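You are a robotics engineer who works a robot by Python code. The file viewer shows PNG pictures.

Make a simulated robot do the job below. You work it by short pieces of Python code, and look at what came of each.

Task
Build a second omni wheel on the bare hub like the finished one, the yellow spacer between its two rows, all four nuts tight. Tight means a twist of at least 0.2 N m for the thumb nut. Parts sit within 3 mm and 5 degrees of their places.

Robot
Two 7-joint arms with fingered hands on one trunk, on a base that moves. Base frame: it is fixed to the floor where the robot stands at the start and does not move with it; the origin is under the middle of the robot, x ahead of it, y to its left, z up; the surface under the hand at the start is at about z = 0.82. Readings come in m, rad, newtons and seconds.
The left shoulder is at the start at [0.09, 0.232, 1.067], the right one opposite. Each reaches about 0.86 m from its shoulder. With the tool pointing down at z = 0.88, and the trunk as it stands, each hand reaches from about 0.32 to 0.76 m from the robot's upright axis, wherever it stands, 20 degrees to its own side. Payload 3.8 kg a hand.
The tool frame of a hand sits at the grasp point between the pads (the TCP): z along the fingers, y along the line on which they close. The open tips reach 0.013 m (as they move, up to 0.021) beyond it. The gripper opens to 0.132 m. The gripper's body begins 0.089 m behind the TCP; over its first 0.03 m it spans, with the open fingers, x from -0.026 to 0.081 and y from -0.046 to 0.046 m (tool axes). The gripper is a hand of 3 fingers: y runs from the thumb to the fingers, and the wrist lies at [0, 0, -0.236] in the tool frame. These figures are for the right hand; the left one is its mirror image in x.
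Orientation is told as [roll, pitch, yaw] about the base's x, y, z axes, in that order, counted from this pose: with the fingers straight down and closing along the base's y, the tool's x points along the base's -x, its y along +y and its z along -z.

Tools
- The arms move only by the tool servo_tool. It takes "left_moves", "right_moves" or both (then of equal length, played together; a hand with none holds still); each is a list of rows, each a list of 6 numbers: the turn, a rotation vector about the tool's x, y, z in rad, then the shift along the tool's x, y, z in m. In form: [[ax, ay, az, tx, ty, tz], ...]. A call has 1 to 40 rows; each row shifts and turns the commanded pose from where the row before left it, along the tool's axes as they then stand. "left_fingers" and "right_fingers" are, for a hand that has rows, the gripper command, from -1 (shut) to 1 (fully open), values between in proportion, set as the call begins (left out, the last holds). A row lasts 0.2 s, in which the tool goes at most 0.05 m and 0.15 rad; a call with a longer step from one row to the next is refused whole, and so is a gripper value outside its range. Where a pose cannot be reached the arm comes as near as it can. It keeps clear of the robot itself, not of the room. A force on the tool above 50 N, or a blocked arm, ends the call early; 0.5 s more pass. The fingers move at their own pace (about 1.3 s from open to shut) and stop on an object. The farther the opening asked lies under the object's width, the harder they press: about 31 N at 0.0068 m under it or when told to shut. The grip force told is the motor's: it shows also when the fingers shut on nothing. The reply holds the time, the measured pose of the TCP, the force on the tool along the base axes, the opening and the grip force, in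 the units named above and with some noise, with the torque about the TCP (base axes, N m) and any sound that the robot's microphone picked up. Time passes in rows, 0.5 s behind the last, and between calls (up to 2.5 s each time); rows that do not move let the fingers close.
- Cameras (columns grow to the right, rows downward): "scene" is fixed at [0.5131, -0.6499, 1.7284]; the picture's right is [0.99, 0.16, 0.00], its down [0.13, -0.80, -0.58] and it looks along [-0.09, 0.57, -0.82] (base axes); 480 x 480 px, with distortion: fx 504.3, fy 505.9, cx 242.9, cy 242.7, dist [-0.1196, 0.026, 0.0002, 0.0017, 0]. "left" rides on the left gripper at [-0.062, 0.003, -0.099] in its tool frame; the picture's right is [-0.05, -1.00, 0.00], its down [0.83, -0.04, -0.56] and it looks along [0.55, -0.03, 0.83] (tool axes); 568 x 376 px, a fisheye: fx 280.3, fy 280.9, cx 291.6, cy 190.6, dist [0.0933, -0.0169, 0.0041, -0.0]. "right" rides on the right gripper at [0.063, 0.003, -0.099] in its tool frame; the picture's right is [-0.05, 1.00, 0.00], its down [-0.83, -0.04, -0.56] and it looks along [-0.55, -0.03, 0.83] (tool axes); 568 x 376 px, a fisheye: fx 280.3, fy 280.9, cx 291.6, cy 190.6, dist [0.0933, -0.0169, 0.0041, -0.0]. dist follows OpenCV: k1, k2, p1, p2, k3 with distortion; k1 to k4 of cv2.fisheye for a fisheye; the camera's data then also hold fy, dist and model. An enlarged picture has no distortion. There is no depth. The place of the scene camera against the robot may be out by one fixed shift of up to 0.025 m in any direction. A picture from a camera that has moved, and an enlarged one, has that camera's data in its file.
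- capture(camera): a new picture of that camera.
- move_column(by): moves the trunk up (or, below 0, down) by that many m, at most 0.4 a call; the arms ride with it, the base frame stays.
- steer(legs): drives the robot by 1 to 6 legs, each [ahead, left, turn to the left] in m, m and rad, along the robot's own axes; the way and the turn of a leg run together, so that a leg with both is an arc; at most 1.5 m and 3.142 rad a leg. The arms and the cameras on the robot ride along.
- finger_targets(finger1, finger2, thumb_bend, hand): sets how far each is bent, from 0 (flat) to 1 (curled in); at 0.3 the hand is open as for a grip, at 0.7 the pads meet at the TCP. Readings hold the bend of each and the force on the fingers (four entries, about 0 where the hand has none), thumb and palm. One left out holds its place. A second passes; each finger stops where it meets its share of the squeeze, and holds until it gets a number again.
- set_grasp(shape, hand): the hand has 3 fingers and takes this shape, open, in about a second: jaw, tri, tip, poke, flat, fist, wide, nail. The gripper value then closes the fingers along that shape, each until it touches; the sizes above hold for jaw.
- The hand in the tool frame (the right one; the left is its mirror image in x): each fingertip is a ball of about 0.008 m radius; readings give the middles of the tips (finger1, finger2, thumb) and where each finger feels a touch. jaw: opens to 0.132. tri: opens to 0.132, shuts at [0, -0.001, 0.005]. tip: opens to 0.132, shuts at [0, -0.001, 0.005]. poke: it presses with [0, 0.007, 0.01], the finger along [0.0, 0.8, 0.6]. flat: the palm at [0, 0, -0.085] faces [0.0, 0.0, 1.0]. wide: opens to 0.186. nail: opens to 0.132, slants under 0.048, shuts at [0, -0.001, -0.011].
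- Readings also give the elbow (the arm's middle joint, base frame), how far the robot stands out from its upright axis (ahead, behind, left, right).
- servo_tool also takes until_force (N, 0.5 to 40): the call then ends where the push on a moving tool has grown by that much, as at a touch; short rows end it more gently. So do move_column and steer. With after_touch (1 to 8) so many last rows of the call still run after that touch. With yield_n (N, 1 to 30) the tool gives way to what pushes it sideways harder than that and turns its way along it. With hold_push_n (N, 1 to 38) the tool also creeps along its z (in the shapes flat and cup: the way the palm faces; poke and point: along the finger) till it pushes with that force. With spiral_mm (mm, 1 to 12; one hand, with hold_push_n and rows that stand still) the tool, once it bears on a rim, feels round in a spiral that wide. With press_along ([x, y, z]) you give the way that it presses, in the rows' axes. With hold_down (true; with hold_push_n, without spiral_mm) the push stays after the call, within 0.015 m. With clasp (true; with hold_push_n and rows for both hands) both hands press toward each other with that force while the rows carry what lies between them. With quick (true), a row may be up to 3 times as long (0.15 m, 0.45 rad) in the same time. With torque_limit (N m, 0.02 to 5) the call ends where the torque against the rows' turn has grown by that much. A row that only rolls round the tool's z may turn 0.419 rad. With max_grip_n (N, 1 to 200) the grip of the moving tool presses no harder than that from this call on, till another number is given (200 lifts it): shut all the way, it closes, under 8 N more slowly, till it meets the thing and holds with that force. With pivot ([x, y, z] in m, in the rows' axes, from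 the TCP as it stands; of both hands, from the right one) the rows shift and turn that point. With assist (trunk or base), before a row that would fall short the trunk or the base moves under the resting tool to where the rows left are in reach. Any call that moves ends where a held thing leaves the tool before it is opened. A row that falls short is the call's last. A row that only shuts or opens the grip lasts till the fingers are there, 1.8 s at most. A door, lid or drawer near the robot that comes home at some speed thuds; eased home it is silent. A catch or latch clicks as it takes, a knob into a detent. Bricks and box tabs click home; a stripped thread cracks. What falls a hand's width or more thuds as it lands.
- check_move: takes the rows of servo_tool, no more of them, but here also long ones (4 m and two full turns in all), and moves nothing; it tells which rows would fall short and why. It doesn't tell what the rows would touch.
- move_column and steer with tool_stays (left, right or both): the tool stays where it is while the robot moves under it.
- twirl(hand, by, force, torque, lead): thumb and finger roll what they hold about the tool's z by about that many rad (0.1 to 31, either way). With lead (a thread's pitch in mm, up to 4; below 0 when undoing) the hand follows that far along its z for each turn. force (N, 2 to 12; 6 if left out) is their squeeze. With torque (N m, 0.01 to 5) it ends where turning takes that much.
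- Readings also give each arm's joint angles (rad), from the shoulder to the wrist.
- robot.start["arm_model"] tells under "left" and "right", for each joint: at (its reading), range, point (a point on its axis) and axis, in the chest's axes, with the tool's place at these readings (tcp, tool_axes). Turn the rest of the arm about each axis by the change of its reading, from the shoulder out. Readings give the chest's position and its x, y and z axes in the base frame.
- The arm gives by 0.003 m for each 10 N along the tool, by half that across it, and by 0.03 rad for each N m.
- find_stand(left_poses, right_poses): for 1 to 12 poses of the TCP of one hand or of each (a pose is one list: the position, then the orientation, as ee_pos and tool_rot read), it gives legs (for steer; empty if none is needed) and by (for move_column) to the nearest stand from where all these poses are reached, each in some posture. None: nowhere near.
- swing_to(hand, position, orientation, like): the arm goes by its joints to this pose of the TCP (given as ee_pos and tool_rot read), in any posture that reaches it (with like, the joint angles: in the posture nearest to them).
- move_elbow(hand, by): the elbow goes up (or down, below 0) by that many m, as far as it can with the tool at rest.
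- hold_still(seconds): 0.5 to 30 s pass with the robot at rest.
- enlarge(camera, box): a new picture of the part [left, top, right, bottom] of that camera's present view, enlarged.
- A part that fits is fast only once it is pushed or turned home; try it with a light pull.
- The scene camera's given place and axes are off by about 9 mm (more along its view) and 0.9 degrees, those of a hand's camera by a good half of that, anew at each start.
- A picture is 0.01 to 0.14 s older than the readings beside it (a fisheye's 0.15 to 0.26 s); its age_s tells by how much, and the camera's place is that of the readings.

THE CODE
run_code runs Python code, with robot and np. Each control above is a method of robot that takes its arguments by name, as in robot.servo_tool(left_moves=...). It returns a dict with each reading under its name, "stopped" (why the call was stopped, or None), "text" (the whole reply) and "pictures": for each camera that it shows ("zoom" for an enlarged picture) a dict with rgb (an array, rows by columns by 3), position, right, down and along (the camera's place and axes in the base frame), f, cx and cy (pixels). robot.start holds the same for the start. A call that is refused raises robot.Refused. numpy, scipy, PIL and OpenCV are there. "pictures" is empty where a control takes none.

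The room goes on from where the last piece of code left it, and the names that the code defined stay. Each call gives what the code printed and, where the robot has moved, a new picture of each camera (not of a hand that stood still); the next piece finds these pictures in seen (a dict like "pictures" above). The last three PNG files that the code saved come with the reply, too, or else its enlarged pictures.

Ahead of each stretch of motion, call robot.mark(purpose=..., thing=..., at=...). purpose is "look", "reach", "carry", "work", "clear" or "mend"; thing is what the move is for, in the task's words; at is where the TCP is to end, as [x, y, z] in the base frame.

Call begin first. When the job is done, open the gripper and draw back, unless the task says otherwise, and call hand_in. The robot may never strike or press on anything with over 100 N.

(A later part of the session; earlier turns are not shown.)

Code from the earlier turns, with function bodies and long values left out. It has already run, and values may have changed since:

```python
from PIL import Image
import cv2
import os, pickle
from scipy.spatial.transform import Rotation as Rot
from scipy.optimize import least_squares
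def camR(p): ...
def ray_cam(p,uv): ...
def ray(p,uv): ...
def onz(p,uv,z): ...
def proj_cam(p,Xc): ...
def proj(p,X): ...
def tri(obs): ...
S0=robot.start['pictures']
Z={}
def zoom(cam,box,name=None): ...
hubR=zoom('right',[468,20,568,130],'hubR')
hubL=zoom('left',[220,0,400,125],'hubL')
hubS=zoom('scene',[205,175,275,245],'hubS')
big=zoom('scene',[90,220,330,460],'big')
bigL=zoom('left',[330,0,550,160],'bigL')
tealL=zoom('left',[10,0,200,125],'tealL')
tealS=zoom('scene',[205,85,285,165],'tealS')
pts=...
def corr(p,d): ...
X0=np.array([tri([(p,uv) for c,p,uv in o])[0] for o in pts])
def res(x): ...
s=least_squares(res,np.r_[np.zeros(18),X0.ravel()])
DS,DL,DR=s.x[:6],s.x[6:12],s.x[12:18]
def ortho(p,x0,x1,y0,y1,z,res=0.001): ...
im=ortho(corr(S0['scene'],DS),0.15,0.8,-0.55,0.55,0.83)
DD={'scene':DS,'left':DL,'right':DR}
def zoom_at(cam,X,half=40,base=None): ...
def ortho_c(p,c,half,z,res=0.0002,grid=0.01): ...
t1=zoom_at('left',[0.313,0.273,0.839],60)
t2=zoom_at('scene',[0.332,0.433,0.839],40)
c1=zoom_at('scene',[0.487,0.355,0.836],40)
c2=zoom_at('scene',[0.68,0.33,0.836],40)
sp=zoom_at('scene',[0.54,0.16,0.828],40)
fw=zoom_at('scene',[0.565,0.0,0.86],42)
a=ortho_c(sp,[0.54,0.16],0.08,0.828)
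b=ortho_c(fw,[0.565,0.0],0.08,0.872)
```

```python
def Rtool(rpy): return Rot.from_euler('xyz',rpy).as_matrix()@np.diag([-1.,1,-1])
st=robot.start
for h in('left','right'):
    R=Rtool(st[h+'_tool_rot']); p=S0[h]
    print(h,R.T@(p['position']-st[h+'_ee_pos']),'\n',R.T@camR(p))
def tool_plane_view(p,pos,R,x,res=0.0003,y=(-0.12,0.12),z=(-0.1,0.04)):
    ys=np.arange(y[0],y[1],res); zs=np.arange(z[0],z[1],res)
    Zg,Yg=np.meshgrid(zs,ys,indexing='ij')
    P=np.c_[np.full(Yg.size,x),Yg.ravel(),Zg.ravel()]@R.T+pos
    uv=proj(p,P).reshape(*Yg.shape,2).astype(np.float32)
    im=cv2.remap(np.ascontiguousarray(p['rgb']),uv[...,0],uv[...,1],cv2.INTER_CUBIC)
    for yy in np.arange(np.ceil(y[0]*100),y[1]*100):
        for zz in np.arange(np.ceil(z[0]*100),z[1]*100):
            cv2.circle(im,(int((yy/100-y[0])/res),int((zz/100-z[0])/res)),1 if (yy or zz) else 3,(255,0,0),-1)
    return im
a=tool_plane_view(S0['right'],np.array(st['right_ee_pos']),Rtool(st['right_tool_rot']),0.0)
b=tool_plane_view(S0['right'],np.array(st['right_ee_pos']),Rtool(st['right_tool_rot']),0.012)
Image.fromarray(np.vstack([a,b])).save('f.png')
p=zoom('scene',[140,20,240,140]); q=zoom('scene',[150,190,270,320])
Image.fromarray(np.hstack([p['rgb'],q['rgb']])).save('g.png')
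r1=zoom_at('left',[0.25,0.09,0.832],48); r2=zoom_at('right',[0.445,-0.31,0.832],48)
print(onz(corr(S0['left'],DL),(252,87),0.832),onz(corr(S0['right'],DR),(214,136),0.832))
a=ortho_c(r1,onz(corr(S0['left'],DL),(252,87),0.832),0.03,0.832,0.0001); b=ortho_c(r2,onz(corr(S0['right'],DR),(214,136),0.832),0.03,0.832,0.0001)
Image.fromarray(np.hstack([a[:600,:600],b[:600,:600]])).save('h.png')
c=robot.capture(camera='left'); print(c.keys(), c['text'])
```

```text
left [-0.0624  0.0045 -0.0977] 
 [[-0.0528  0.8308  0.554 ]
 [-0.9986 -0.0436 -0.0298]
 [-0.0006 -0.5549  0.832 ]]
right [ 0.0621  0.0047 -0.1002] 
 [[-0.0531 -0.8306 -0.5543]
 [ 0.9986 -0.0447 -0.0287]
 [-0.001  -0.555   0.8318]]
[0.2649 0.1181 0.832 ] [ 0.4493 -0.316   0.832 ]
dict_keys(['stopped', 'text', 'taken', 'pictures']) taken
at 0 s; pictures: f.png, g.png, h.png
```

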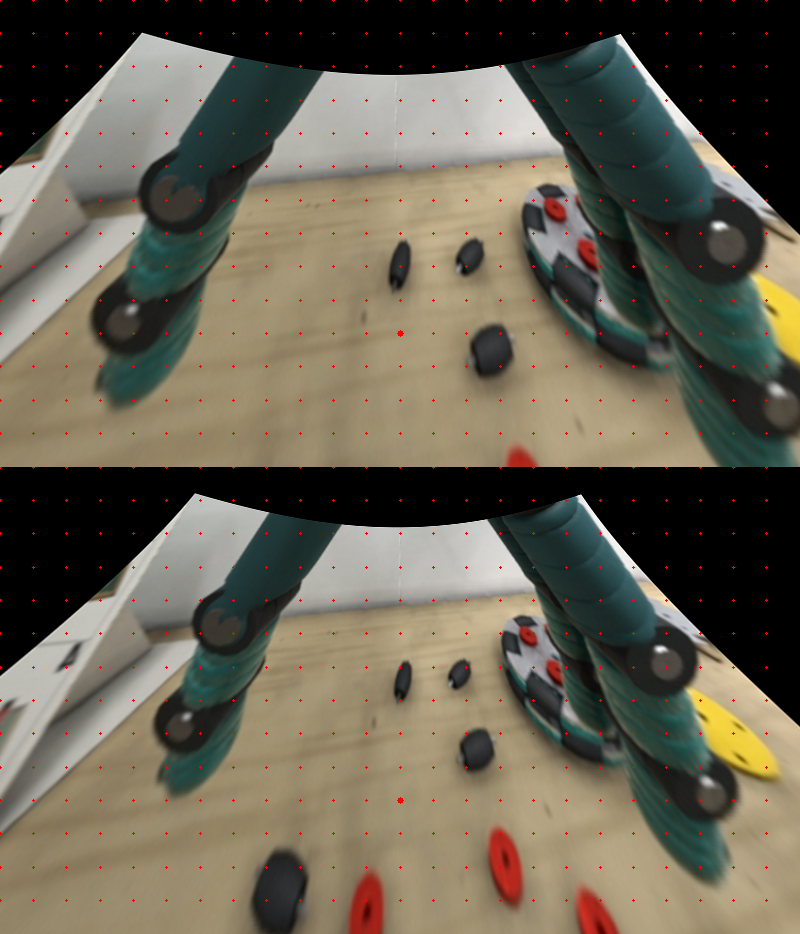

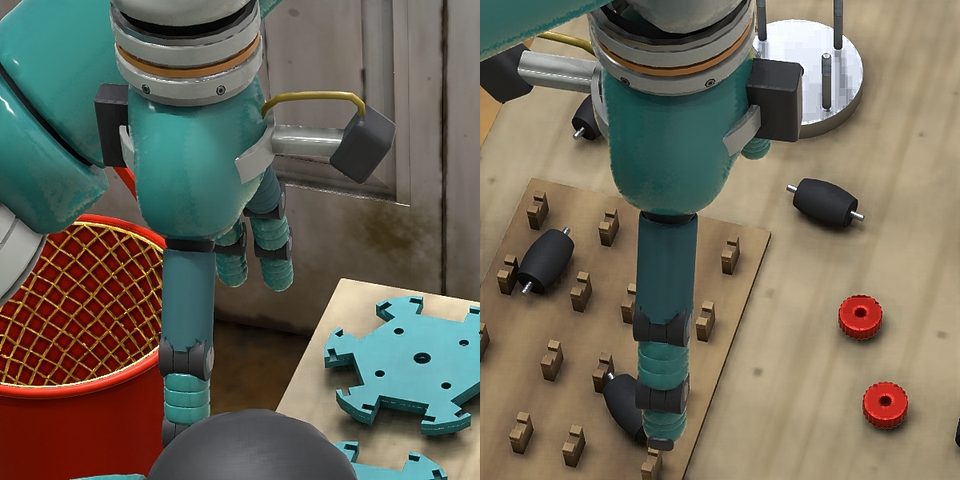

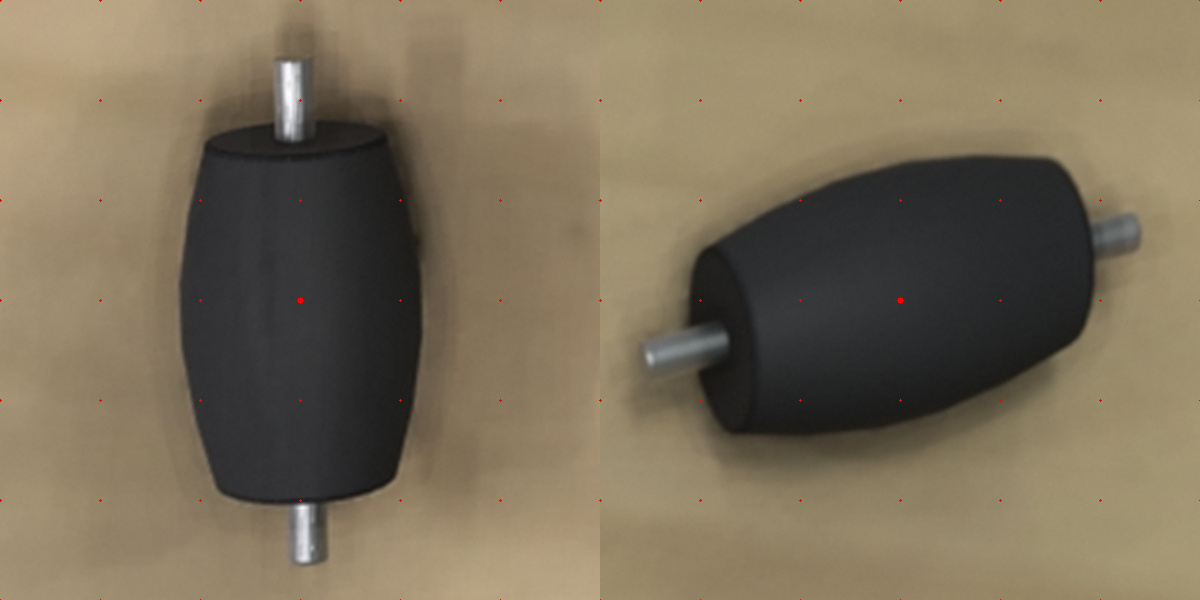

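```python
import time
from scipy import ndimage as ndi
from scipy.spatial import ConvexHull
ZT=0.821
def Rz(a): return Rot.from_euler('z',a).as_matrix()
def unit(v): v=np.array(v,float); return v/np.linalg.norm(v)
def axis_of(yaw,pitch): return np.array([np.cos(yaw)*np.cos(pitch),np.sin(yaw)*np.cos(pitch),np.sin(pitch)])
ROL=dict(r=0.012,re=0.0092,hl=0.017,ra=0.002,ha=0.025)
def ring_pts(c,ax,ss,rs,n=48):
    e1=unit(np.cross(ax,[0.01,0.02,1])); e2=np.cross(ax,e1); t=np.linspace(0,2*np.pi,n,endpoint=False)
    return np.concatenate([c+s*ax+r*(np.cos(t)[:,None]*e1+np.sin(t)[:,None]*e2) for s,r in zip(ss,rs)])
def barrel_pts(c,ax,n=48):
    ss=np.linspace(-ROL['hl'],ROL['hl'],9); rs=ROL['r']-(ROL['r']-ROL['re'])*(ss/ROL['hl'])**2
    return ring_pts(c,ax,ss,rs,n)
def draw_roller(im,p,c,ax,col=(255,255,0)):
    uv=proj(p,barrel_pts(c,ax)); h=uv[ConvexHull(uv).vertices]
    cv2.polylines(im,[np.round(h*16).astype(np.int32)],True,col,1,cv2.LINE_AA,4)
    for s in(-1,1):
        uv=proj(p,ring_pts(c,ax,[s*ROL['hl'],s*ROL['ha']],[ROL['ra']]*2)); h=uv[ConvexHull(uv).vertices]
        cv2.polylines(im,[np.round(h*16).astype(np.int32)],True,col,1,cv2.LINE_AA,4)
def dark_contour(p,c,thr=None):
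    rgb=cv2.GaussianBlur(p['rgb'].astype(np.float32),(0,0),1.0)
    g=rgb[...,0]-0.6*rgb[...,2]   # wood is reddish, rubber grey
    v=rgb.max(2)
    m=(v<(thr or 75))&((rgb[...,0]-rgb[...,2])<12)&((rgb[...,1]-rgb[...,0])<10)
    k=max(3,int(0.003*p['f']/np.linalg.norm(c-p['position']))|1)
    m=cv2.morphologyEx(m.astype(np.uint8),cv2.MORPH_OPEN,cv2.getStructuringElement(cv2.MORPH_ELLIPSE,(k,k)))
    lab,n=ndi.label(m); uv=proj(p,c)[0]
    best=min(range(1,n+1),key=lambda i:np.min(np.hypot(*(np.argwhere(lab==i)[:,::-1]-uv).T))-0.2*np.sqrt((lab==i).sum()))
    P=np.argwhere(lab==best)[:,::-1].astype(float)
    return P[ConvexHull(P).vertices]
ANG=np.linspace(0,2*np.pi,60,endpoint=False); DIRS=np.c_[np.cos(ANG),np.sin(ANG)]
def fit_roller_hull(views,c0,zfix=None,pitch_sd=0.02):
    Hs=[(p,(dark_contour(p,c0)@DIRS.T).max(0)+0.5) for p in views]
    def f(x):
        P=barrel_pts(x[:3],axis_of(x[3],x[4])); r=[]
        for p,h in Hs:
            sc=np.linalg.norm(x[:3]-p['position'])/p['f']
            r+=list(((proj(p,P)@DIRS.T).max(0)-h)*sc/0.0005)
        r.append(x[4]/pitch_sd*3)
        if zfix: r.append((x[2]-zfix)/0.0001)
        return np.array(r)
    s=min((least_squares(f,np.r_[c0,y,0],loss='soft_l1',x_scale=[.001,.001,.001,.05,.05]) for y in(0,1,2)),key=lambda s:s.cost)
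    return s.x,s.cost
guess=[('left',(252,87)),('left',(308,94)),('left',(376,141)),('left',(388,105)),('left',(477,131)),('left',(452,68)),
       ('right',(457,96)),('right',(350,173)),('right',(346,213)),('right',(287,212)),('right',(214,136)),('right',(142,64))]
RL=[];tiles=[]
for i,(cam,uv) in enumerate(guess):
    c0=onz(corr(S0[cam],DD[cam]),uv,0.833 if i not in(3,4,5) else 0.837)
    vs=[zoom_at(cam,c0,48)]
    if i>=2 and i!=5: vs.append(zoom_at('scene',c0,40))
    if i==5: vs.append(zoom_at('right',c0,48))
    x,cost=fit_roller_hull(vs,c0,0.833 if len(vs)==1 else None,0.3 if i in(3,4,5) else 0.02)
    x[3]=(x[3]+np.pi/2)%np.pi-np.pi/2 if abs(x[4])<0.02 else x[3]
    RL.append(x); print(i,x[:3],np.degrees(x[3:]),round(cost,1))
    for p in (vs[0],vs[-1]):
        im=p['rgb'].copy(); draw_roller(im,p,x[:3],axis_of(*x[3:])); u,v=proj(p,x[:3])[0].astype(int)
        im=np.pad(im,((130,130),(130,130),(0,0)))[v:v+260,u:u+260]; tiles.append(im)
Image.fromarray(np.vstack([np.hstack(tiles[k*6:k*6+6]) for k in range(4)])).save('r.png')
```

```text
0 [0.2643 0.1179 0.833 ] [ 0.9185 -0.0777] 15.7
1 [0.2582 0.0377 0.833 ] [64.0672  0.0923] 21.1
2 [ 0.1918 -0.0753  0.8306] [80.157  0.209] 28.7
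3 [ 0.2511 -0.0788  0.8352] [70.491   2.7391] 37.0
4 [ 0.2264 -0.2468  0.8352] [46.7132  1.2542] 47.1
5 [ 0.3223 -0.165   0.8363] [133.5351   1.4887] 81.6
6 [ 0.4048 -0.0109  0.8314] [-17.2652  -0.0006] 82.3
7 [ 0.5115 -0.1432  0.8321] [73.2745  0.0779] 80.2
8 [ 0.5812 -0.144   0.8318] [54.2868 -0.0335] 57.4
9 [ 0.5736 -0.2311  0.8323] [14.2409  0.1386] 107.7
10 [ 0.4483 -0.315   0.8326] [-75.5866  -0.0577] 128.0
11 [ 0.3488 -0.39    0.8354] [21.2967 -0.2387] 590.1
at 0 s; pictures: r.png
```

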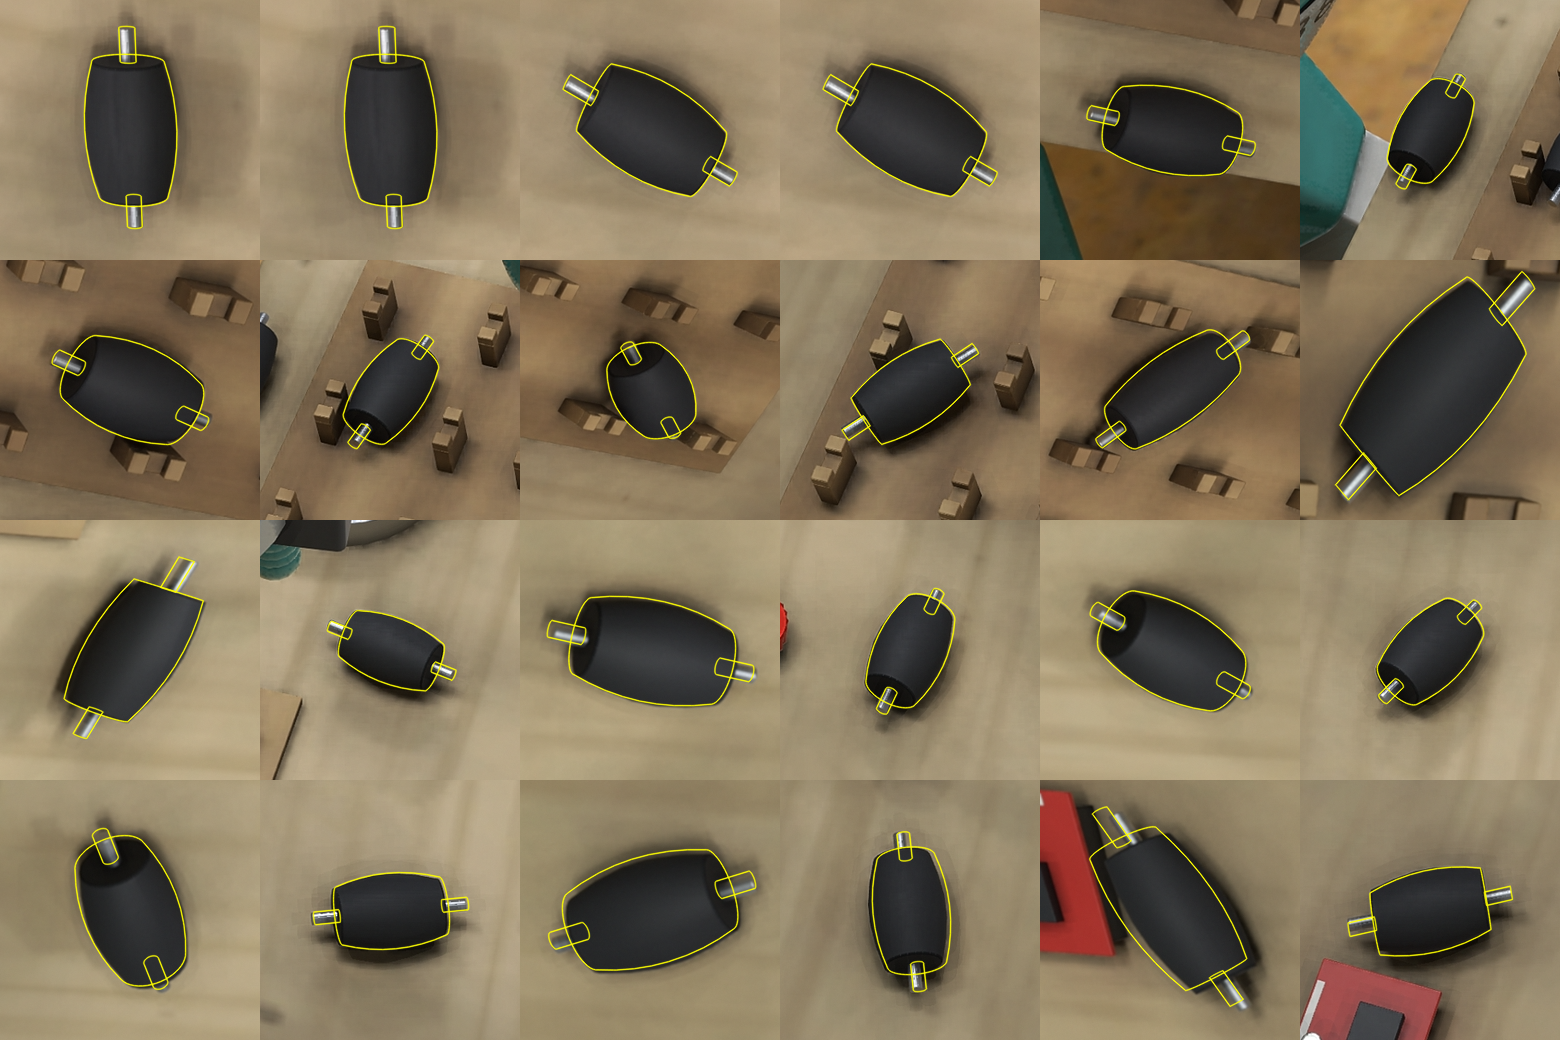

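```python
AM=robot.start['arm_model']
def fk_chest(h,q,all_=False):
    m=AM[h]; T=np.eye(4); P=[];A=[]
    for i in range(7):
        a=unit(m['axis'][i]); p=np.array(m['point'][i]); R=Rot.from_rotvec(a*(q[i]-m['at'][i])).as_matrix()
        P.append(T[:3,:3]@p+T[:3,3]); A.append(T[:3,:3]@a)
        M=np.eye(4); M[:3,:3]=R; M[:3,3]=p-R@p; T=T@M
    pos=T[:3,:3]@m['tcp']+T[:3,3]; R=T[:3,:3]@np.array(m['tool_axes']).T
    return (pos,R,np.array(P),np.array(A)) if all_ else (pos,R)
CH=(np.array(st['chest position']),np.array(st['chest axes']).T)
def fk(h,q,ch=None):
    c,Rc=ch or CH; p,R=fk_chest(h,q); return c+Rc@p,Rc@R
for h in('left','right'): print(fk(h,st[h+'_joint angles']),st[h+'_ee_pos'])
def pose(yaw,tilt=0,tilt_y=0):
    # yaw about base z (deg), then tilt about the tool's own x (deg)
    return Rz(np.radians(yaw))@np.diag([-1.,1,-1])@Rot.from_euler('x',np.radians(tilt)).as_matrix()@Rot.from_euler('y',np.radians(tilt_y)).as_matrix()
def rpy(R): return Rot.from_matrix(R@np.diag([-1.,1,-1])).as_euler('xyz')
def P6(p,R): return [float(v) for v in np.r_[p,rpy(R)]]
HUB=np.array([0.3706,0.0844,0.833])
def place_R(ang,thumb_in,tilt):
    # tool y points outward (thumb inside) or inward; the hand leans outward by tilt
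    yaw=ang-90 if thumb_in else ang+90
    R=pose(yaw,tilt); out=Rz(np.radians(ang))[:,0]
    if R[:,2]@out>0: R=pose(yaw,-tilt)
    return R
for h in('left','right'):
  for ang in range(0,360,30):
    for ti in(True,False):
        p=HUB+Rz(np.radians(ang))[:,0]*0.062+[0,0,0.015]; R=place_R(ang,ti,22)
        r=robot.find_stand(**{h+'_poses':[P6(p,R)]})
        print(h,ang,ti,r.get('legs'),r.get('by'))
print(r['text'])
for nm,p in [('cover2',[0.683,0.327,0.845]),('r2',[0.192,-0.075,0.84]),('r0',[0.264,0.118,0.84]),('r4',[0.226,-0.247,0.84])]:
    for h in('left','right'):
        r=robot.find_stand(**{h+'_poses':[P6(p,pose(0))]}); print(nm,h,r.get('legs'),r.get('by'))
```

```text
(array([0.2967, 0.0649, 1.1216]), array([[-1.    , -0.0015, -0.0002],
       [-0.0014,  1.    , -0.0025],
       [ 0.0002, -0.0024, -1.    ]])) [0.2968, 0.0647, 1.1234]
(array([ 0.3821, -0.2164,  1.0542]), array([[-1.    ,  0.0013,  0.    ],
       [ 0.0013,  1.    ,  0.0011],
       [-0.    ,  0.001 , -1.    ]])) [0.3827, -0.2156, 1.0556]
left 0 True [] 0.0
left 0 False [] 0.0
left 30 True [] 0.0
left 30 False [] 0.0
left 60 True [] 0.0
left 60 False [] 0.0
left 90 True [] 0.0
left 90 False [] 0.0
left 120 True [] -0.1
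left 120 False [] -0.1
left 150 True [[-0.075, 0.0, 0.0]] 0.0
left 150 False [] -0.2
left 180 True [] 0.1
left 180 False [] 0.1
left 210 True [] 0.0
left 210 False [] 0.0
left 240 True [] 0.0
left 240 False [] 0.0
left 270 True [] 0.0
left 270 False [] 0.0
left 300 True [] 0.0
left 300 False [] 0.0
left 330 True [] 0.0
left 330 False [] 0.0
right 0 True [[0.0, 0.0, 0.262]] 0.0
right 0 False [[0.0, 0.0, 0.262]] 0.0
right 30 True [[0.0, 0.15, 0.0]] 0.0
right 30 False [[0.0, 0.15, 0.0]] 0.0
right 60 True [[0.0, 0.15, 0.0]] 0.0
right 60 False [[0.0, 0.15, 0.0]] 0.0
right 90 True [[0.0, 0.075, 0.0]] 0.0
right 90 False [[0.0, 0.075, 0.0]] 0.0
right 120 True [[0.0, 0.075, 0.0]] 0.0
right 120 False [[0.0, 0.075, 0.0]] 0.0
right 150 True [] 0.0
right 150 False [] 0.0
right 180 True [] 0.0
right 180 False [] 0.0
right 210 True [] 0.0
right 210 False [] 0.0
right 240 True [] 0.0
right 240 False [] 0.0
right 270 True [] 0.0
right 270 False [] 0.0
right 300 True [] 0.0
right 300 False [] 0.0
right 330 True [] 0.0
right 330 False [] 0.0
legs: []
by: 0.0
cover2 left [[0.15, 0.075, 0.0]] 0.1
cover2 right [[0.075, 0.225, 0.0], [0.0, 0.0, 0.524]] 0.0
r2 left [[-0.075, 0.0, 0.0]] 0.0
r2 right [[-0.075, -0.075, 0.0]] 0.0
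r0 left [] -0.1
r0 right [] 0.0
r4 left [] 0.0
r4 right [[-0.075, 0.0, 0.0]] 0.0
at 0 s; pictures: scene
```

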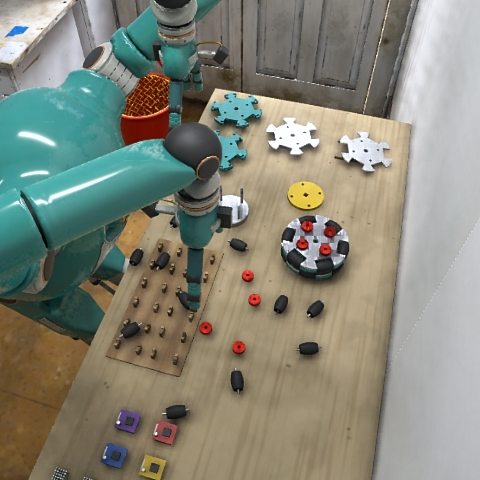

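```python
def rows_from(p0,R0,poses):
    rows=[];p,R=np.array(p0,float),R0
    for p1,R1 in poses:
        rows.append([float(v) for v in np.r_[Rot.from_matrix(R.T@R1).as_rotvec(),R.T@(np.array(p1)-p)]]); p,R=np.array(p1,float),R1
    return rows
CUR={h:(np.array(st[h+'_ee_pos']),Rtool(st[h+'_tool_rot'])) for h in('left','right')}
t=time.time()
r=robot.check_move(left_moves=rows_from(*CUR['left'],[([0.683,0.327,0.95],pose(0)),([0.683,0.327,0.845],pose(0))])); print(r,time.time()-t)
r=robot.check_move(left_moves=rows_from(*CUR['left'],[([0.3137,0.2725,0.95],pose(-36)),([0.3137,0.2725,0.845],pose(-36))])); print(r['text'],time.time()-t)
def ik(h,p,R,q0,ch=None,w=0.02):
    c,Rc=ch or CH; pc=Rc.T@(np.array(p)-c); Rt=Rc.T@R; rg=np.array(AM[h]['range']); q=np.array(q0,float)
    for it in range(120):
        pos,Rk,P,A=fk_chest(h,q,True)
        e=np.r_[pc-pos,0.3*Rot.from_matrix(Rt@Rk.T).as_rotvec()]
        if np.linalg.norm(e)<2e-4: break
        J=np.vstack([np.cross(A,pos-P).T,0.3*A.T])
        free=np.ones(7)
        for _ in range(2):
            Jf=J*free; dq=Jf.T@np.linalg.solve(Jf@Jf.T+w*w*np.eye(6),e)
            free[((q<=rg[:,0]+0.021)&(dq<0))|((q>=rg[:,1]-0.021)&(dq>0))]=0
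        dq*=min(1,0.3/np.abs(dq).max()); q=np.clip(q+dq,rg[:,0]+0.02,rg[:,1]-0.02)
    return q,np.linalg.norm(e)
Q0={h:np.array(st[h+'_joint angles']) for h in('left','right')}
print(ik('left',[0.683,0.327,0.845],pose(0),Q0['left']))
for bx,by in[(-0.1,0.085),(-0.08,0.12),(-0.08,0.16),(-0.05,0.16)]:
    b=np.array([bx,by,0]); s=''
    for ang in range(0,360,30):
        p=HUB+Rz(np.radians(ang))[:,0]*0.062+[0,0,0.015]-b
        for h in('left','right'):
            r=robot.find_stand(**{h+'_poses':[P6(p,place_R(ang,True,22))]})
            s+=h[0].upper() if (r['legs']==[] and r['by']==0) else '-'
        s+='%d '%ang
    print(bx,by,s); s=''
    for i,x in enumerate(RL):
        for h in('left','right'):
            r=robot.find_stand(**{h+'_poses':[P6(x[:3]-b+[0,0,0.01],pose(np.degrees(x[3])))]})
            s+=h[0].upper() if (r['legs']==[] and r['by']==0) else '-'
        s+='%d '%i
    print('   rollers',s,time.time()-t)
```

```text
{'stopped': None, 'text': 'every row is in reach\nleft fingertips at the last pose, as now bent (base frame): [[0.695, 0.403, 0.839], [0.671, 0.403, 0.839], [0.683, 0.254, 0.84]]', 'every row is in reach': '', 'left fingertips at the last pose, as now bent (base frame)': [[0.695, 0.403, 0.839], [0.671, 0.403, 0.839], [0.683, 0.254, 0.84]], 'pictures': {}} 0.2021169662475586
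left hand would fall short: row 2 (row 2: joint 4, 6 at its end (1 is at the shoulder); short by 0.046 m and 0.0 rad; another posture of the arm reaches the last pose; with assist the robot looks for a place from which the rows are in reach)
left fingertips at the last pose, as now bent (base frame): [[0.367, 0.327, 0.839], [0.347, 0.341, 0.839], [0.27, 0.213, 0.84]] 0.4581584930419922
(array([ 1.9593,  0.9593, -1.2839,  0.7581, -1.532 ,  1.6065, -1.3328]), np.float64(0.00011254397719337291))
-0.1 0.085 --0 --30 L-60 L-90 LR120 LR150 LR180 LR210 -R240 -R270 -R300 --330 
   rollers LR0 LR1 LR2 -R3 -R4 -R5 -R6 --7 --8 --9 -R10 -R11  20.07212495803833
-0.08 0.12 --0 --30 L-60 L-90 LR120 LR150 LR180 LR210 -R240 -R270 -R300 --330 
   rollers LR0 LR1 L-2 -R3 -R4 -R5 -R6 --7 --8 --9 -R10 -R11  39.353018045425415
-0.08 0.16 --0 --30 L-60 LR90 LR120 LR150 LR180 -R210 -R240 -R270 -R300 --330 
   rollers LR0 -R1 L-2 -R3 -R4 -R5 -R6 --7 --8 --9 --10 -R11  57.84161734580994
-0.05 0.16 --0 --30 L-60 LR90 LR120 LR150 L-180 LR210 -R240 -R270 -R300 -R330 
   rollers LR0 LR1 L-2 -R3 -R4 -R5 -R6 -R7 --8 --9 -R10 -R11  75.96088194847107
at 0 s; pictures: scene
```

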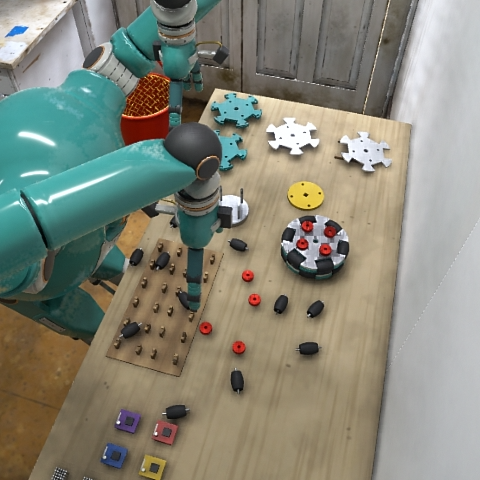

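```python
a=zoom('scene',[0,0,240,240]); b=zoom('scene',[0,200,200,400]); c=zoom('left',[0,90,200,376]); d=zoom('left',[180,100,420,260])
Image.fromarray(np.hstack([a['rgb'],b['rgb']])).save('a.png')
Image.fromarray(np.hstack([c['rgb'],d['rgb']])).save('b.png')
sc=corr(S0['scene'],DS); lc=corr(S0['left'],DL)
print('bucket rim',tri([(sc,(147,96)),(lc,(54,168))]))
print('bucket foot',onz(lc,(105,130),0),onz(lc,(112,140),0))
print('left cam floor',onz(lc,[(270,130),(345,143),(130,200),(160,200),(160,240),(470,180)],0))
print('scene floor',onz(sc,[(0,110),(30,95),(5,75),(50,60),(120,30),(200,60),(0,400),(30,470)],0))
```

```text
bucket rim (array([-0.1171,  0.9626,  0.4334]), [np.float64(0.004561315580725673), np.float64(0.004560794458466933)])
bucket foot [-0.1458  0.9985  0.    ] [-0.2027  0.9703  0.    ]
left cam floor [[-0.1353  0.1386  0.    ]
 [-0.1803 -0.2215  0.    ]
 [-0.5872  0.9649  0.    ]
 [-0.5744  0.7654  0.    ]
 [-0.8974  0.8427  0.    ]
 [-0.3413 -0.9963  0.    ]]
scene floor [[-1.098   1.2804  0.    ]
 [-0.9805  1.423   0.    ]
 [-1.2125  1.5858  0.    ]
 [-0.9962  1.7571  0.    ]
 [-0.6696  2.1233  0.    ]
 [-0.1001  1.8652  0.    ]
 [-0.4202 -0.2131  0.    ]
 [-0.2272 -0.4201  0.    ]]
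at 0 s; pictures: a.png, b.png
```

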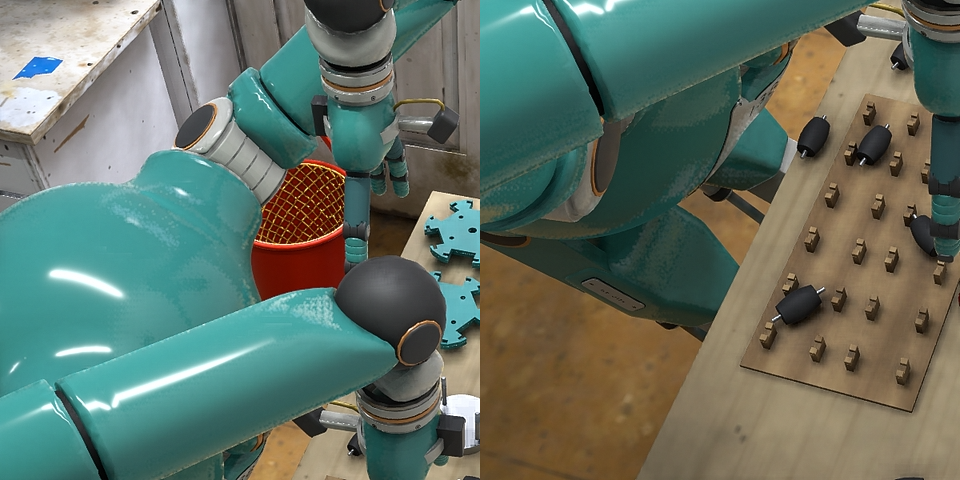

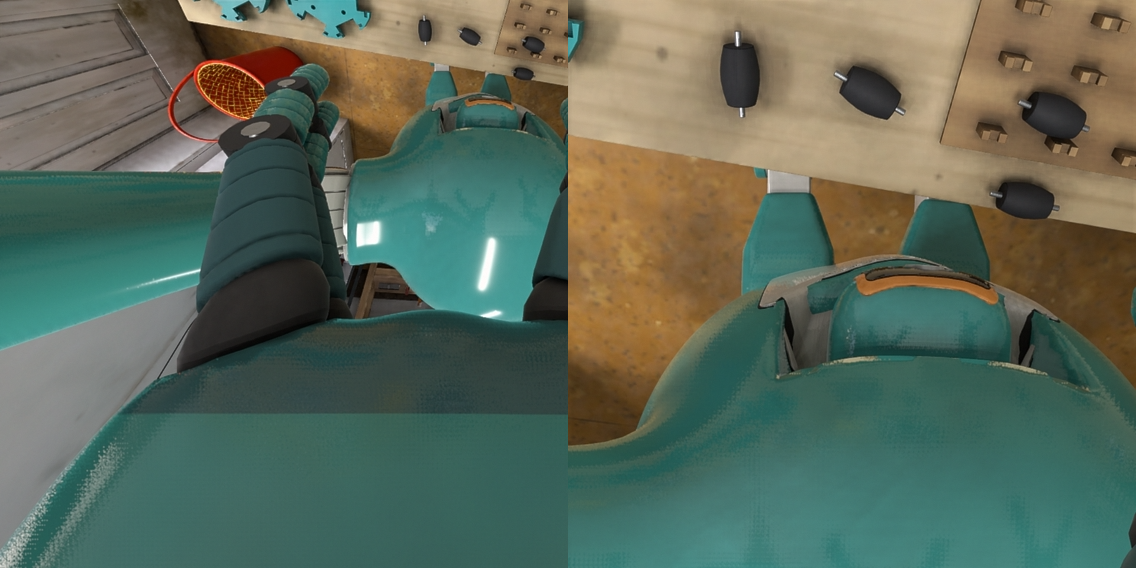

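```python
def toCam(p,d):
    R=camR(p); return np.r_[R.T@d[:3],R.T@d[3:]]
CAL={c:toCam(S0[c],DD[c]) for c in DD}
def cor(p,cal=None,jit=None):
    d=CAL[p['cam']] if cal is None else cal
    if jit is not None: d=d+jit
    R=camR(p); U,_,V=np.linalg.svd(R); R=U@V
    q=dict(p); q['position']=p['position']+R@d[:3]; R2=R@Rot.from_rotvec(d[3:]).as_matrix()
    q['right'],q['down'],q['along']=R2.T
    return q
PICS={}
def cap(cam):
    p=robot.capture(camera=cam)['pictures'][cam]; p=dict(p); p['cam']=cam; return p
def shot(cam,X,size,name=None,base=None):
    # enlarged picture of a ball of radius size about X
    base=base or cap(cam); H,W=base['rgb'].shape[:2]; pc=cor(base)
    X=np.atleast_2d(X); t=np.linspace(0,2*np.pi,16,endpoint=False)
    P=np.concatenate([x+size*np.c_[np.cos(t),np.sin(t),0*t] for x in X])
    uv=proj(pc,P); lo=np.maximum(uv.min(0),0); hi=np.minimum(uv.max(0),[W,H])
    m=(lo+hi)/2; hh=np.maximum((hi-lo)/2,(W/12)); m=np.clip(m,hh,np.array([W,H])-hh)
    p=dict(zoom(cam,[m[0]-hh[0],m[1]-hh[1],m[0]+hh[0],m[1]+hh[1]])); p['cam']=cam
    if name: PICS[name]=p
    return p
T1=np.array([0.3137,0.2725,0.839]); T2=np.array([0.3324,0.4332,0.839]); C1=np.array([0.493,0.3535,0.836]); C2=np.array([0.683,0.3266,0.836]); SP=np.array([0.5402,0.1602,0.829]); FW=np.array([0.567,-0.004,0.872])
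hubX=[HUB,HUB+[0,0,0.048]]
for cam in('left','right','scene'): shot(cam,hubX,0.05,'0_hub_'+cam)
for cam in('left','scene'): shot(cam,T1,0.075,'0_t1_'+cam); shot(cam,T2,0.075,'0_t2_'+cam); shot(cam,C1,0.075,'0_c1_'+cam)
shot('scene',C2,0.075,'0_c2_scene')
for cam in('right','scene'): shot(cam,SP,0.05,'0_sp_'+cam); shot(cam,FW,0.08,'0_fw_'+cam)
for cam in('left','right','scene'):
    shot(cam,[0.29,-0.09,0.83],0.09,'0_rackA_'+cam); shot(cam,[0.27,-0.23,0.83],0.09,'0_rackB_'+cam); shot(cam,[0.42,-0.17,0.83],0.1,'0_nuts_'+cam)
robot.mark(purpose='reach',thing='teal seat plate',at=[0.207,0.155,1.123])
r=robot.steer(legs=[[-0.09,0.09,0.0]]); print(r['text'])
for k in('left','right'): p=cap(k); print(p['position'],camR(p))
```

```text
time: 2.0
left_ee_pos: [0.21, 0.1581, 1.1222]
left_tool_rot: [-0.002, 0.0, -0.002]
left_contact_force: [-0.8, 0.0, 0.3]
left_wrist_torque: [-0.01, 0.01, 0.0]
left_width: 0.1316
left_finger_force: 0.1
left_shape: jaw
left_bend: [0.3, 0.3, 0.3]
left_finger forces: [0.1, 0.0, 0.0, 0.1, 0.0, 0.0]
left_fingertips: [[-0.0114, 0.0745, 0.0048], [0.012, 0.0748, 0.0058], [0.0004, -0.0748, 0.0038]]
left_joint angles: [2.642, 1.019, -1.068, 1.962, -0.754, 1.841, 0.171]
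left_elbow: [0.2348, 0.4388, 1.256]
right_ee_pos: [0.2948, -0.1241, 1.0554]
right_tool_rot: [0.002, 0.0, -0.002]
right_contact_force: [-0.2, -0.2, -1.0]
right_wrist_torque: [-0.02, 0.01, 0.02]
right_width: 0.1317
right_finger_force: 0.0
right_shape: jaw
right_bend: [0.3, 0.3, 0.3]
right_finger forces: [0.1, 0.0, 0.1, 0.0, 0.0, 0.0]
right_fingertips: [[0.0114, 0.0738, 0.0047], [-0.0118, 0.0738, 0.0052], [-0.0004, -0.0748, 0.0042]]
right_joint angles: [0.339, 2.527, 0.606, 1.923, -0.635, 1.478, 2.363]
right_elbow: [0.0741, -0.3245, 1.2967]
trunk travel left (down, up): [-0.35, 0.132]
robot x, y, heading: [-0.0879, 0.0923, -0.006]
stands out: [0.435, 0.28, 0.413, 0.494]
chest position: [-0.0415, 0.0921, 1.049]
chest axes: [[0.8739, -0.0013, -0.4861], [0.0017, 1.0, 0.0003], [0.4861, -0.0011, 0.8739]]
[0.2716 0.1614 1.2214] [[ 0.0515 -0.8307 -0.5544]
 [-0.9987 -0.0423 -0.0294]
 [ 0.0009  0.5552 -0.8318]]
[ 0.234  -0.1213  1.154 ] [[ 0.0536  0.8312  0.5534]
 [ 0.9985 -0.0448 -0.0294]
 [ 0.0004  0.5541 -0.8324]]
at 2 s; pictures: scene, right, left, 353_zoom.png, 355_zoom.png, 357_zoom.png
```

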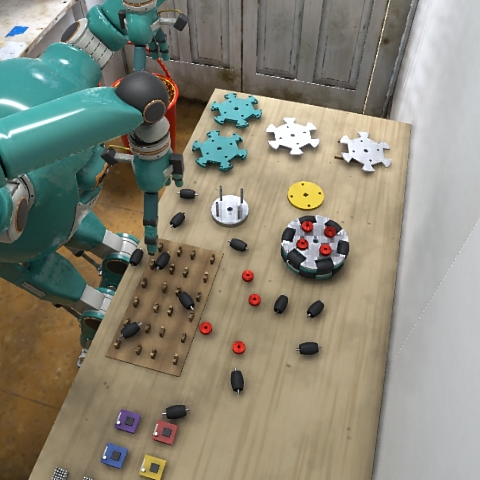

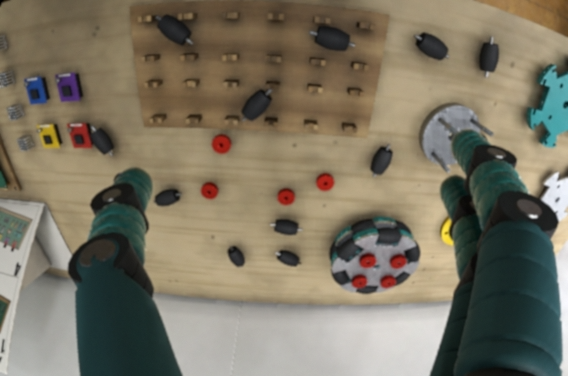

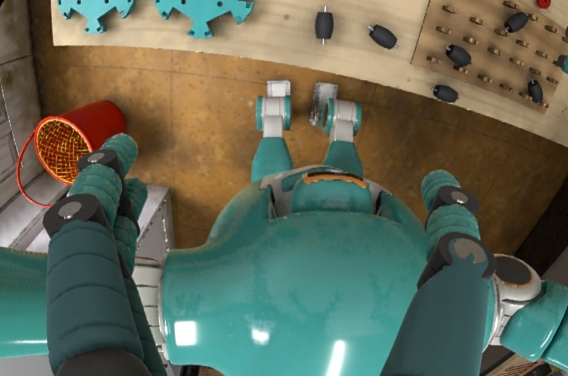

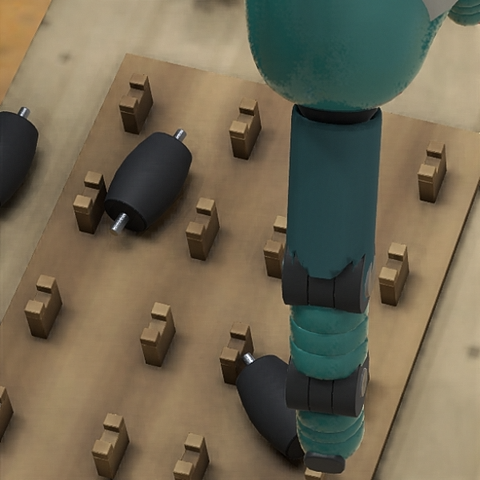

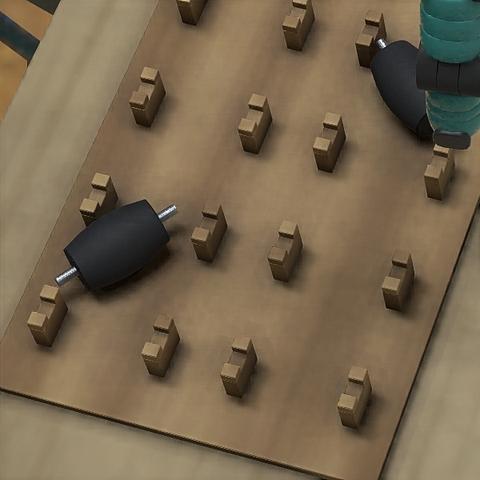

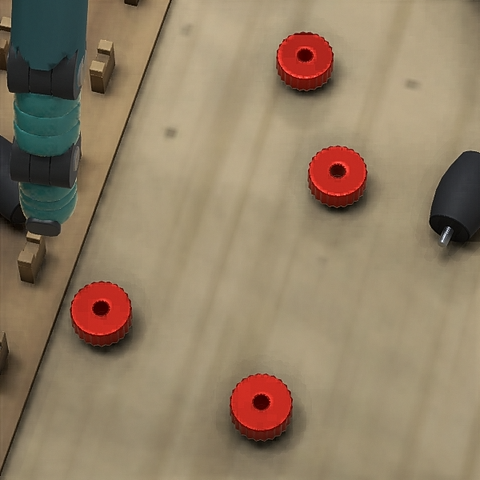

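```python
LAST=r
for cam in('scene',): shot(cam,hubX,0.05,'1_hub_'+cam); shot(cam,T1,0.075,'1_t1_'+cam)
shot('right',FW,0.08,'1_fw_right')
for cam in('right','scene'): shot(cam,[0.29,-0.09,0.83],0.09,'1_rackA_'+cam); shot(cam,[0.27,-0.23,0.83],0.09,'1_rackB_'+cam)
lib = r'''
G=dict(a=0.046,w=0.018,rc=0.066,ro=0.070,li=np.radians(7),s0=0.0576,s1=0.0624,se=0.026,hr=0.0035,hc=0.006,rb=0.034,hubr=0.045,hubh=0.0475,studr=0.0025,hubc=0.005,spr=0.043,nutr=0.012)
def seg(p,q,step=0.002,m=0.0008):
    p=np.array(p,float);q=np.array(q,float);L=np.linalg.norm(q-p); t=(q-p)/L
    return p,q,t,L
def segn(p,q,n,m=0.12):
    p=np.array(p,float);q=np.array(q,float); s=np.linspace(m,1-m,n)[:,None]
    return p+(q-p)*s,np.tile(unit(q-p),(n,1))
def circ(c,r,n):
    t=np.linspace(0,2*np.pi,n,endpoint=False)
    return np.array(c)+r*np.c_[np.cos(t),np.sin(t),0*t],np.c_[-np.sin(t),np.cos(t),0*t]
def cat(L): return np.concatenate([a for a,b in L]),np.concatenate([b for a,b in L])
def holes_xy(g=G): return [g['rb']*np.array([np.cos(t),np.sin(t),0]) for t in np.radians([45,135,225,315])]
def m_plate(g,camo,slots=True,holes=True):
    L=[]
    if holes: L=[circ([0,0,0],g['hc'],20)]+[circ(h,g['hr'],14) for h in holes_xy(g)]
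    K=[segn([g['a'],-g['w'],0],[g['a'],g['w'],0],12)]
    th=np.pi/6
    v1=g['ro']*np.array([np.cos(th-g['li']),np.sin(th-g['li']),0]); v2=g['ro']*np.array([np.cos(th+g['li']),np.sin(th+g['li']),0])
    K.append(segn(v1,v2,5))
    for s in(1,-1):
        K.append(segn([g['a'],s*g['w'],0],[g['s0'] if slots else g['rc'],s*g['w'],0],5))
        K.append(segn([g['rc'],s*g['w'],0],v1*[1,s,1],3,0.2))
        if slots:
            K+= [segn([g['s0'],s*g['w'],0],[g['s0'],s*g['se'],0],3,0.25),segn([g['s1'],s*g['w'],0],[g['s1'],s*g['se'],0],3,0.25),segn([g['s0'],s*g['se'],0],[g['s1'],s*g['se'],0],2,0.33)]
    P,T=cat(K)
    for k in range(6): R=Rz(k*np.pi/3); L.append((P@R.T,T@R.T))
    return cat(L)
def m_teal(g,camo): return m_plate(g,camo,True)
def m_cover(g,camo): return m_plate(g,camo,False)
def m_spacer(g,camo): return cat([circ([0,0,0],g['spr'],72)]+[circ(h,g['hr'],14) for h in holes_xy(g)])
def m_studs(g,camo,z0=0.004,z1=None,top=True):
    L=[]; z1=g['hubh']-0.002 if z1 is None else z1
    for h in holes_xy(g):
        v=(camo-h)*[1,1,0]; d=np.linalg.norm(v); v=v/d; n=np.array([-v[1],v[0],0]); c=min(g['studr']/d,0.99)
        for s in(1,-1):
            o=h+g['studr']*(c*v+s*np.sqrt(1-c*c)*n); L.append(segn(o+[0,0,z0],o+[0,0,z1],10,0.0))
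        if top: L.append(circ(h+[0,0,g['hubh']],g.get('studt',0.0017),10))
    return cat(L)
def m_hub(g,camo): return cat([circ([0,0,0],g['hubr'],72),circ([0,0,0],g['hubc'],20),m_studs(g,camo)])
def m_roller(g,camo):
    # axis = object x
    hl,r0,re,ra,ha=[g.get('R'+k,ROL[k]) for k in('hl','r','re','ra','ha')]
    L=[]; rho=np.hypot(camo[1],camo[2]); ph=np.arctan2(camo[2],camo[1])
    def sil(ss,rs,dr):
        out=[]
        c=np.clip((rs+dr*(camo[0]-ss))/rho,-1,1)
        for sg in(1,-1):
            a=ph+sg*np.arccos(c); P=np.c_[ss,rs*np.cos(a),rs*np.sin(a)]; out.append((P,np.c_[np.ones(len(ss)),dr*np.cos(a),dr*np.sin(a)]))
        return out
    ss=np.linspace(-0.9,0.9,15)*hl; L+=sil(ss,r0-(r0-re)*(ss/hl)**2,-2*(r0-re)*ss/hl**2)
    for s in(1,-1):
        near=s*camo[0]>hl
        hid=0.0005 if near else min(re*abs(camo[0]-s*hl)/rho+0.0005,0.0065)
        ss=s*np.linspace(hl+hid,ha-0.0007,6); L+=sil(ss,np.full(6,ra),np.zeros(6))
        for x,rr,n,spread in((hl,re,12,1.2),(ha,ra,5,0.9)):
            a=ph+(np.pi if s*camo[0]>x else 0)+np.linspace(-spread,spread,n)
            if x==hl and not near: pass
            L.append((np.c_[np.full(n,s*x),rr*np.cos(a),rr*np.sin(a)],np.c_[0*a,-np.sin(a),np.cos(a)]))
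    return cat(L)
def m_nut(g,camo): return cat([circ([0,0,0],g['nutr'],40),circ([0,0,0],g.get('nuth',0.003),16)])
def o2T(o): return np.array(o[:3]),Rot.from_euler('xyz',o[3:6]).as_matrix()
def model_uv(p,mf,o,g):
    c,R=o2T(o); P,T=mf(g,R.T@(p['position']-c)); W=P@R.T+c
    return W,T@R.T
_SM={}
def smooth(p):
    k=id(p['rgb'])
    if k not in _SM:
        if len(_SM)>60: _SM.clear()
        _SM[k]=(p['rgb'],cv2.GaussianBlur(np.sqrt(p['rgb'].astype(np.float32)*255+400),(0,0),0.9))
    return _SM[k][1]
def search(p,W,T,rad_m,minpx=2.5,ming=2.0,mask=None):
    uv=proj(p,W); t=proj(p,W+T*1e-4)-uv; t/=np.linalg.norm(t,axis=1,keepdims=True)+1e-12; n=np.c_[-t[:,1],t[:,0]]
    sc=np.median((W-p['position'])@p['along'])/p['f']; Rp=max(minpx,rad_m/sc)
    s=np.arange(-Rp-1,Rp+1.01,0.5); im=smooth(p); H,Wd=im.shape[:2]
    prof=0
    for k in(-2,-1,0,1,2):
        Q=(uv[:,None]+s[None,:,None]*n[:,None]+k*t[:,None]).astype(np.float32)
        prof=prof+cv2.remap(im,Q[...,0],Q[...,1],cv2.INTER_LINEAR,borderMode=cv2.BORDER_REPLICATE)/5
    gm=np.linalg.norm(prof[:,2:]-prof[:,:-2],axis=2); s=s[1:-1]
    pk=np.zeros_like(gm); pk[:,1:-1]=gm[:,1:-1]*((gm[:,1:-1]>=gm[:,2:])&(gm[:,1:-1]>gm[:,:-2]))
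    j=np.clip(np.argmax(np.minimum(pk,25)*np.exp(-0.5*(s/(0.6*Rp))**2),1),1,len(s)-2); i=np.arange(len(uv))
    a,b,c=gm[i,j-1],gm[i,j],gm[i,j+1]; off=s[j]+0.5*np.clip(0.5*(a-c)/(a-2*b+c-1e-9),-1,1)
    ok=(pk[i,j]>ming)&(uv[:,0]>4)&(uv[:,1]>4)&(uv[:,0]<Wd-5)&(uv[:,1]<H-5)&((W-p['position'])@p['along']>0.01)
    if mask is not None: ok&=~mask(p,W,uv)
    return uv+off[:,None]*n,n,ok,sc
def overlay(p,items,scale=1):
    im=p['rgb'].copy()
    if scale!=1: im=cv2.resize(im,None,fx=scale,fy=scale,interpolation=cv2.INTER_CUBIC)
    for it in items:
        mf,o=it[:2]; W,T=model_uv(p,mf,o,G); uv=(proj(p,W)+0.5)*scale-0.5
        for u in uv:
            if np.all(np.abs(u)<5000): cv2.circle(im,tuple(np.round(u*16).astype(int)),18,it[2] if len(it)>2 else (255,0,255),-1,cv2.LINE_AA,4)
    return im
def sheet(ims,name,cols=3,size=568):
    ims=[np.pad(i[:size,:size],((0,max(0,size-i.shape[0])),(0,max(0,size-i.shape[1])),(0,0))) for i in ims]
    while len(ims)%cols: ims.append(np.zeros_like(ims[0]))
    Image.fromarray(np.vstack([np.hstack(ims[k:k+cols]) for k in range(0,len(ims),cols)])).save(name)
def fit_obj(views,mf,o0,free=(0,1,2,5),rads=(0.003,0.0015,0.0008,0.0005),prior=None,mask=None,verbose=False):
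    o=np.array(o0,float); free=list(free); ob=o.copy()
    for rad in rads:
        M=[search(p,*model_uv(p,mf,o,G),rad,mask=mask) for p in views]
        def f(x):
            oo=o.copy(); oo[free]=x; r=[]
            for p,(q,n,ok,sc) in zip(views,M):
                W,T=model_uv(p,mf,oo,G); r.append((((proj(p,W)-q)*n).sum(1)/max(0.6,rad/5/sc))[ok])
            if prior is not None: r.append((x-ob[free])/np.array(prior))
            return np.concatenate(r)
        s=least_squares(f,o[free],loss='cauchy',x_scale=[0.001 if k<3 else 0.02 for k in free]); o[free]=s.x
    info=[]
    for p,(q,n,ok,sc) in zip(views,M):
        W,T=model_uv(p,mf,o,G); e=np.abs(((proj(p,W)-q)*n).sum(1))[ok]
        info.append((int((e<1).sum()),len(ok),round(float(np.median(e)),2) if len(e) else None))
    if verbose: print(o[:3],np.degrees(o[3:]),info)
    return o,info
'''
open('lib1.py','w').write(lib); exec(lib)
OB={'hub':np.r_[0.3706,0.0844,0.834,0,0,np.radians(-0.3)],'t1':np.r_[T1,0,0,np.radians(83.8)],'t2':np.r_[T2,0,0,np.radians(83.3)],
    'c1':np.r_[0.4928,0.3536,0.836,0,0,np.radians(73.2)],'c2':np.r_[C2,0,0,np.radians(59)],'sp':np.r_[SP,0,0,np.radians(61.7)]}
MF={'hub':m_hub,'t1':m_teal,'t2':m_teal,'c1':m_cover,'c2':m_cover,'sp':m_spacer}
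ims=[]
for k in['0_hub_left','0_hub_right','1_hub_scene','0_t1_left','1_t1_scene','0_t2_left','0_t2_scene','0_c1_scene','0_sp_scene']:
    n=k.split('_')[1]; p=cor(PICS[k]); print(k,end=' '); o,_=fit_obj([p],MF[n],OB[n],(0,1,5),verbose=True); ims.append(overlay(p,[(MF[n],o)]))
sheet(ims,'a.png')
```

```text
0_hub_left [0.3715 0.0863 0.834 ] [0.     0.     1.6133] [(57, 212, 0.86)]
0_hub_right [0.3706 0.0846 0.834 ] [0.     0.     0.0143] [(72, 212, 1.17)]
1_hub_scene [0.3703 0.0843 0.834 ] [ 0.      0.     -0.0747] [(92, 212, 0.81)]
0_t1_left [0.3138 0.2727 0.839 ] [ 0.      0.     83.9667] [(339, 370, 0.37)]
1_t1_scene [0.3137 0.2721 0.839 ] [ 0.      0.     84.1928] [(330, 370, 0.26)]
0_t2_left [0.3324 0.433  0.839 ] [ 0.      0.     82.7807] [(361, 370, 0.36)]
0_t2_scene [0.3323 0.4331 0.839 ] [ 0.      0.     83.0477] [(344, 370, 0.3)]
0_c1_scene [0.4927 0.3537 0.836 ] [ 0.      0.     72.9337] [(273, 274, 0.24)]
0_sp_scene [0.5402 0.1593 0.829 ] [ 0.      0.     61.4934] [(128, 128, 0.24)]
at 2 s; pictures: a.png
```

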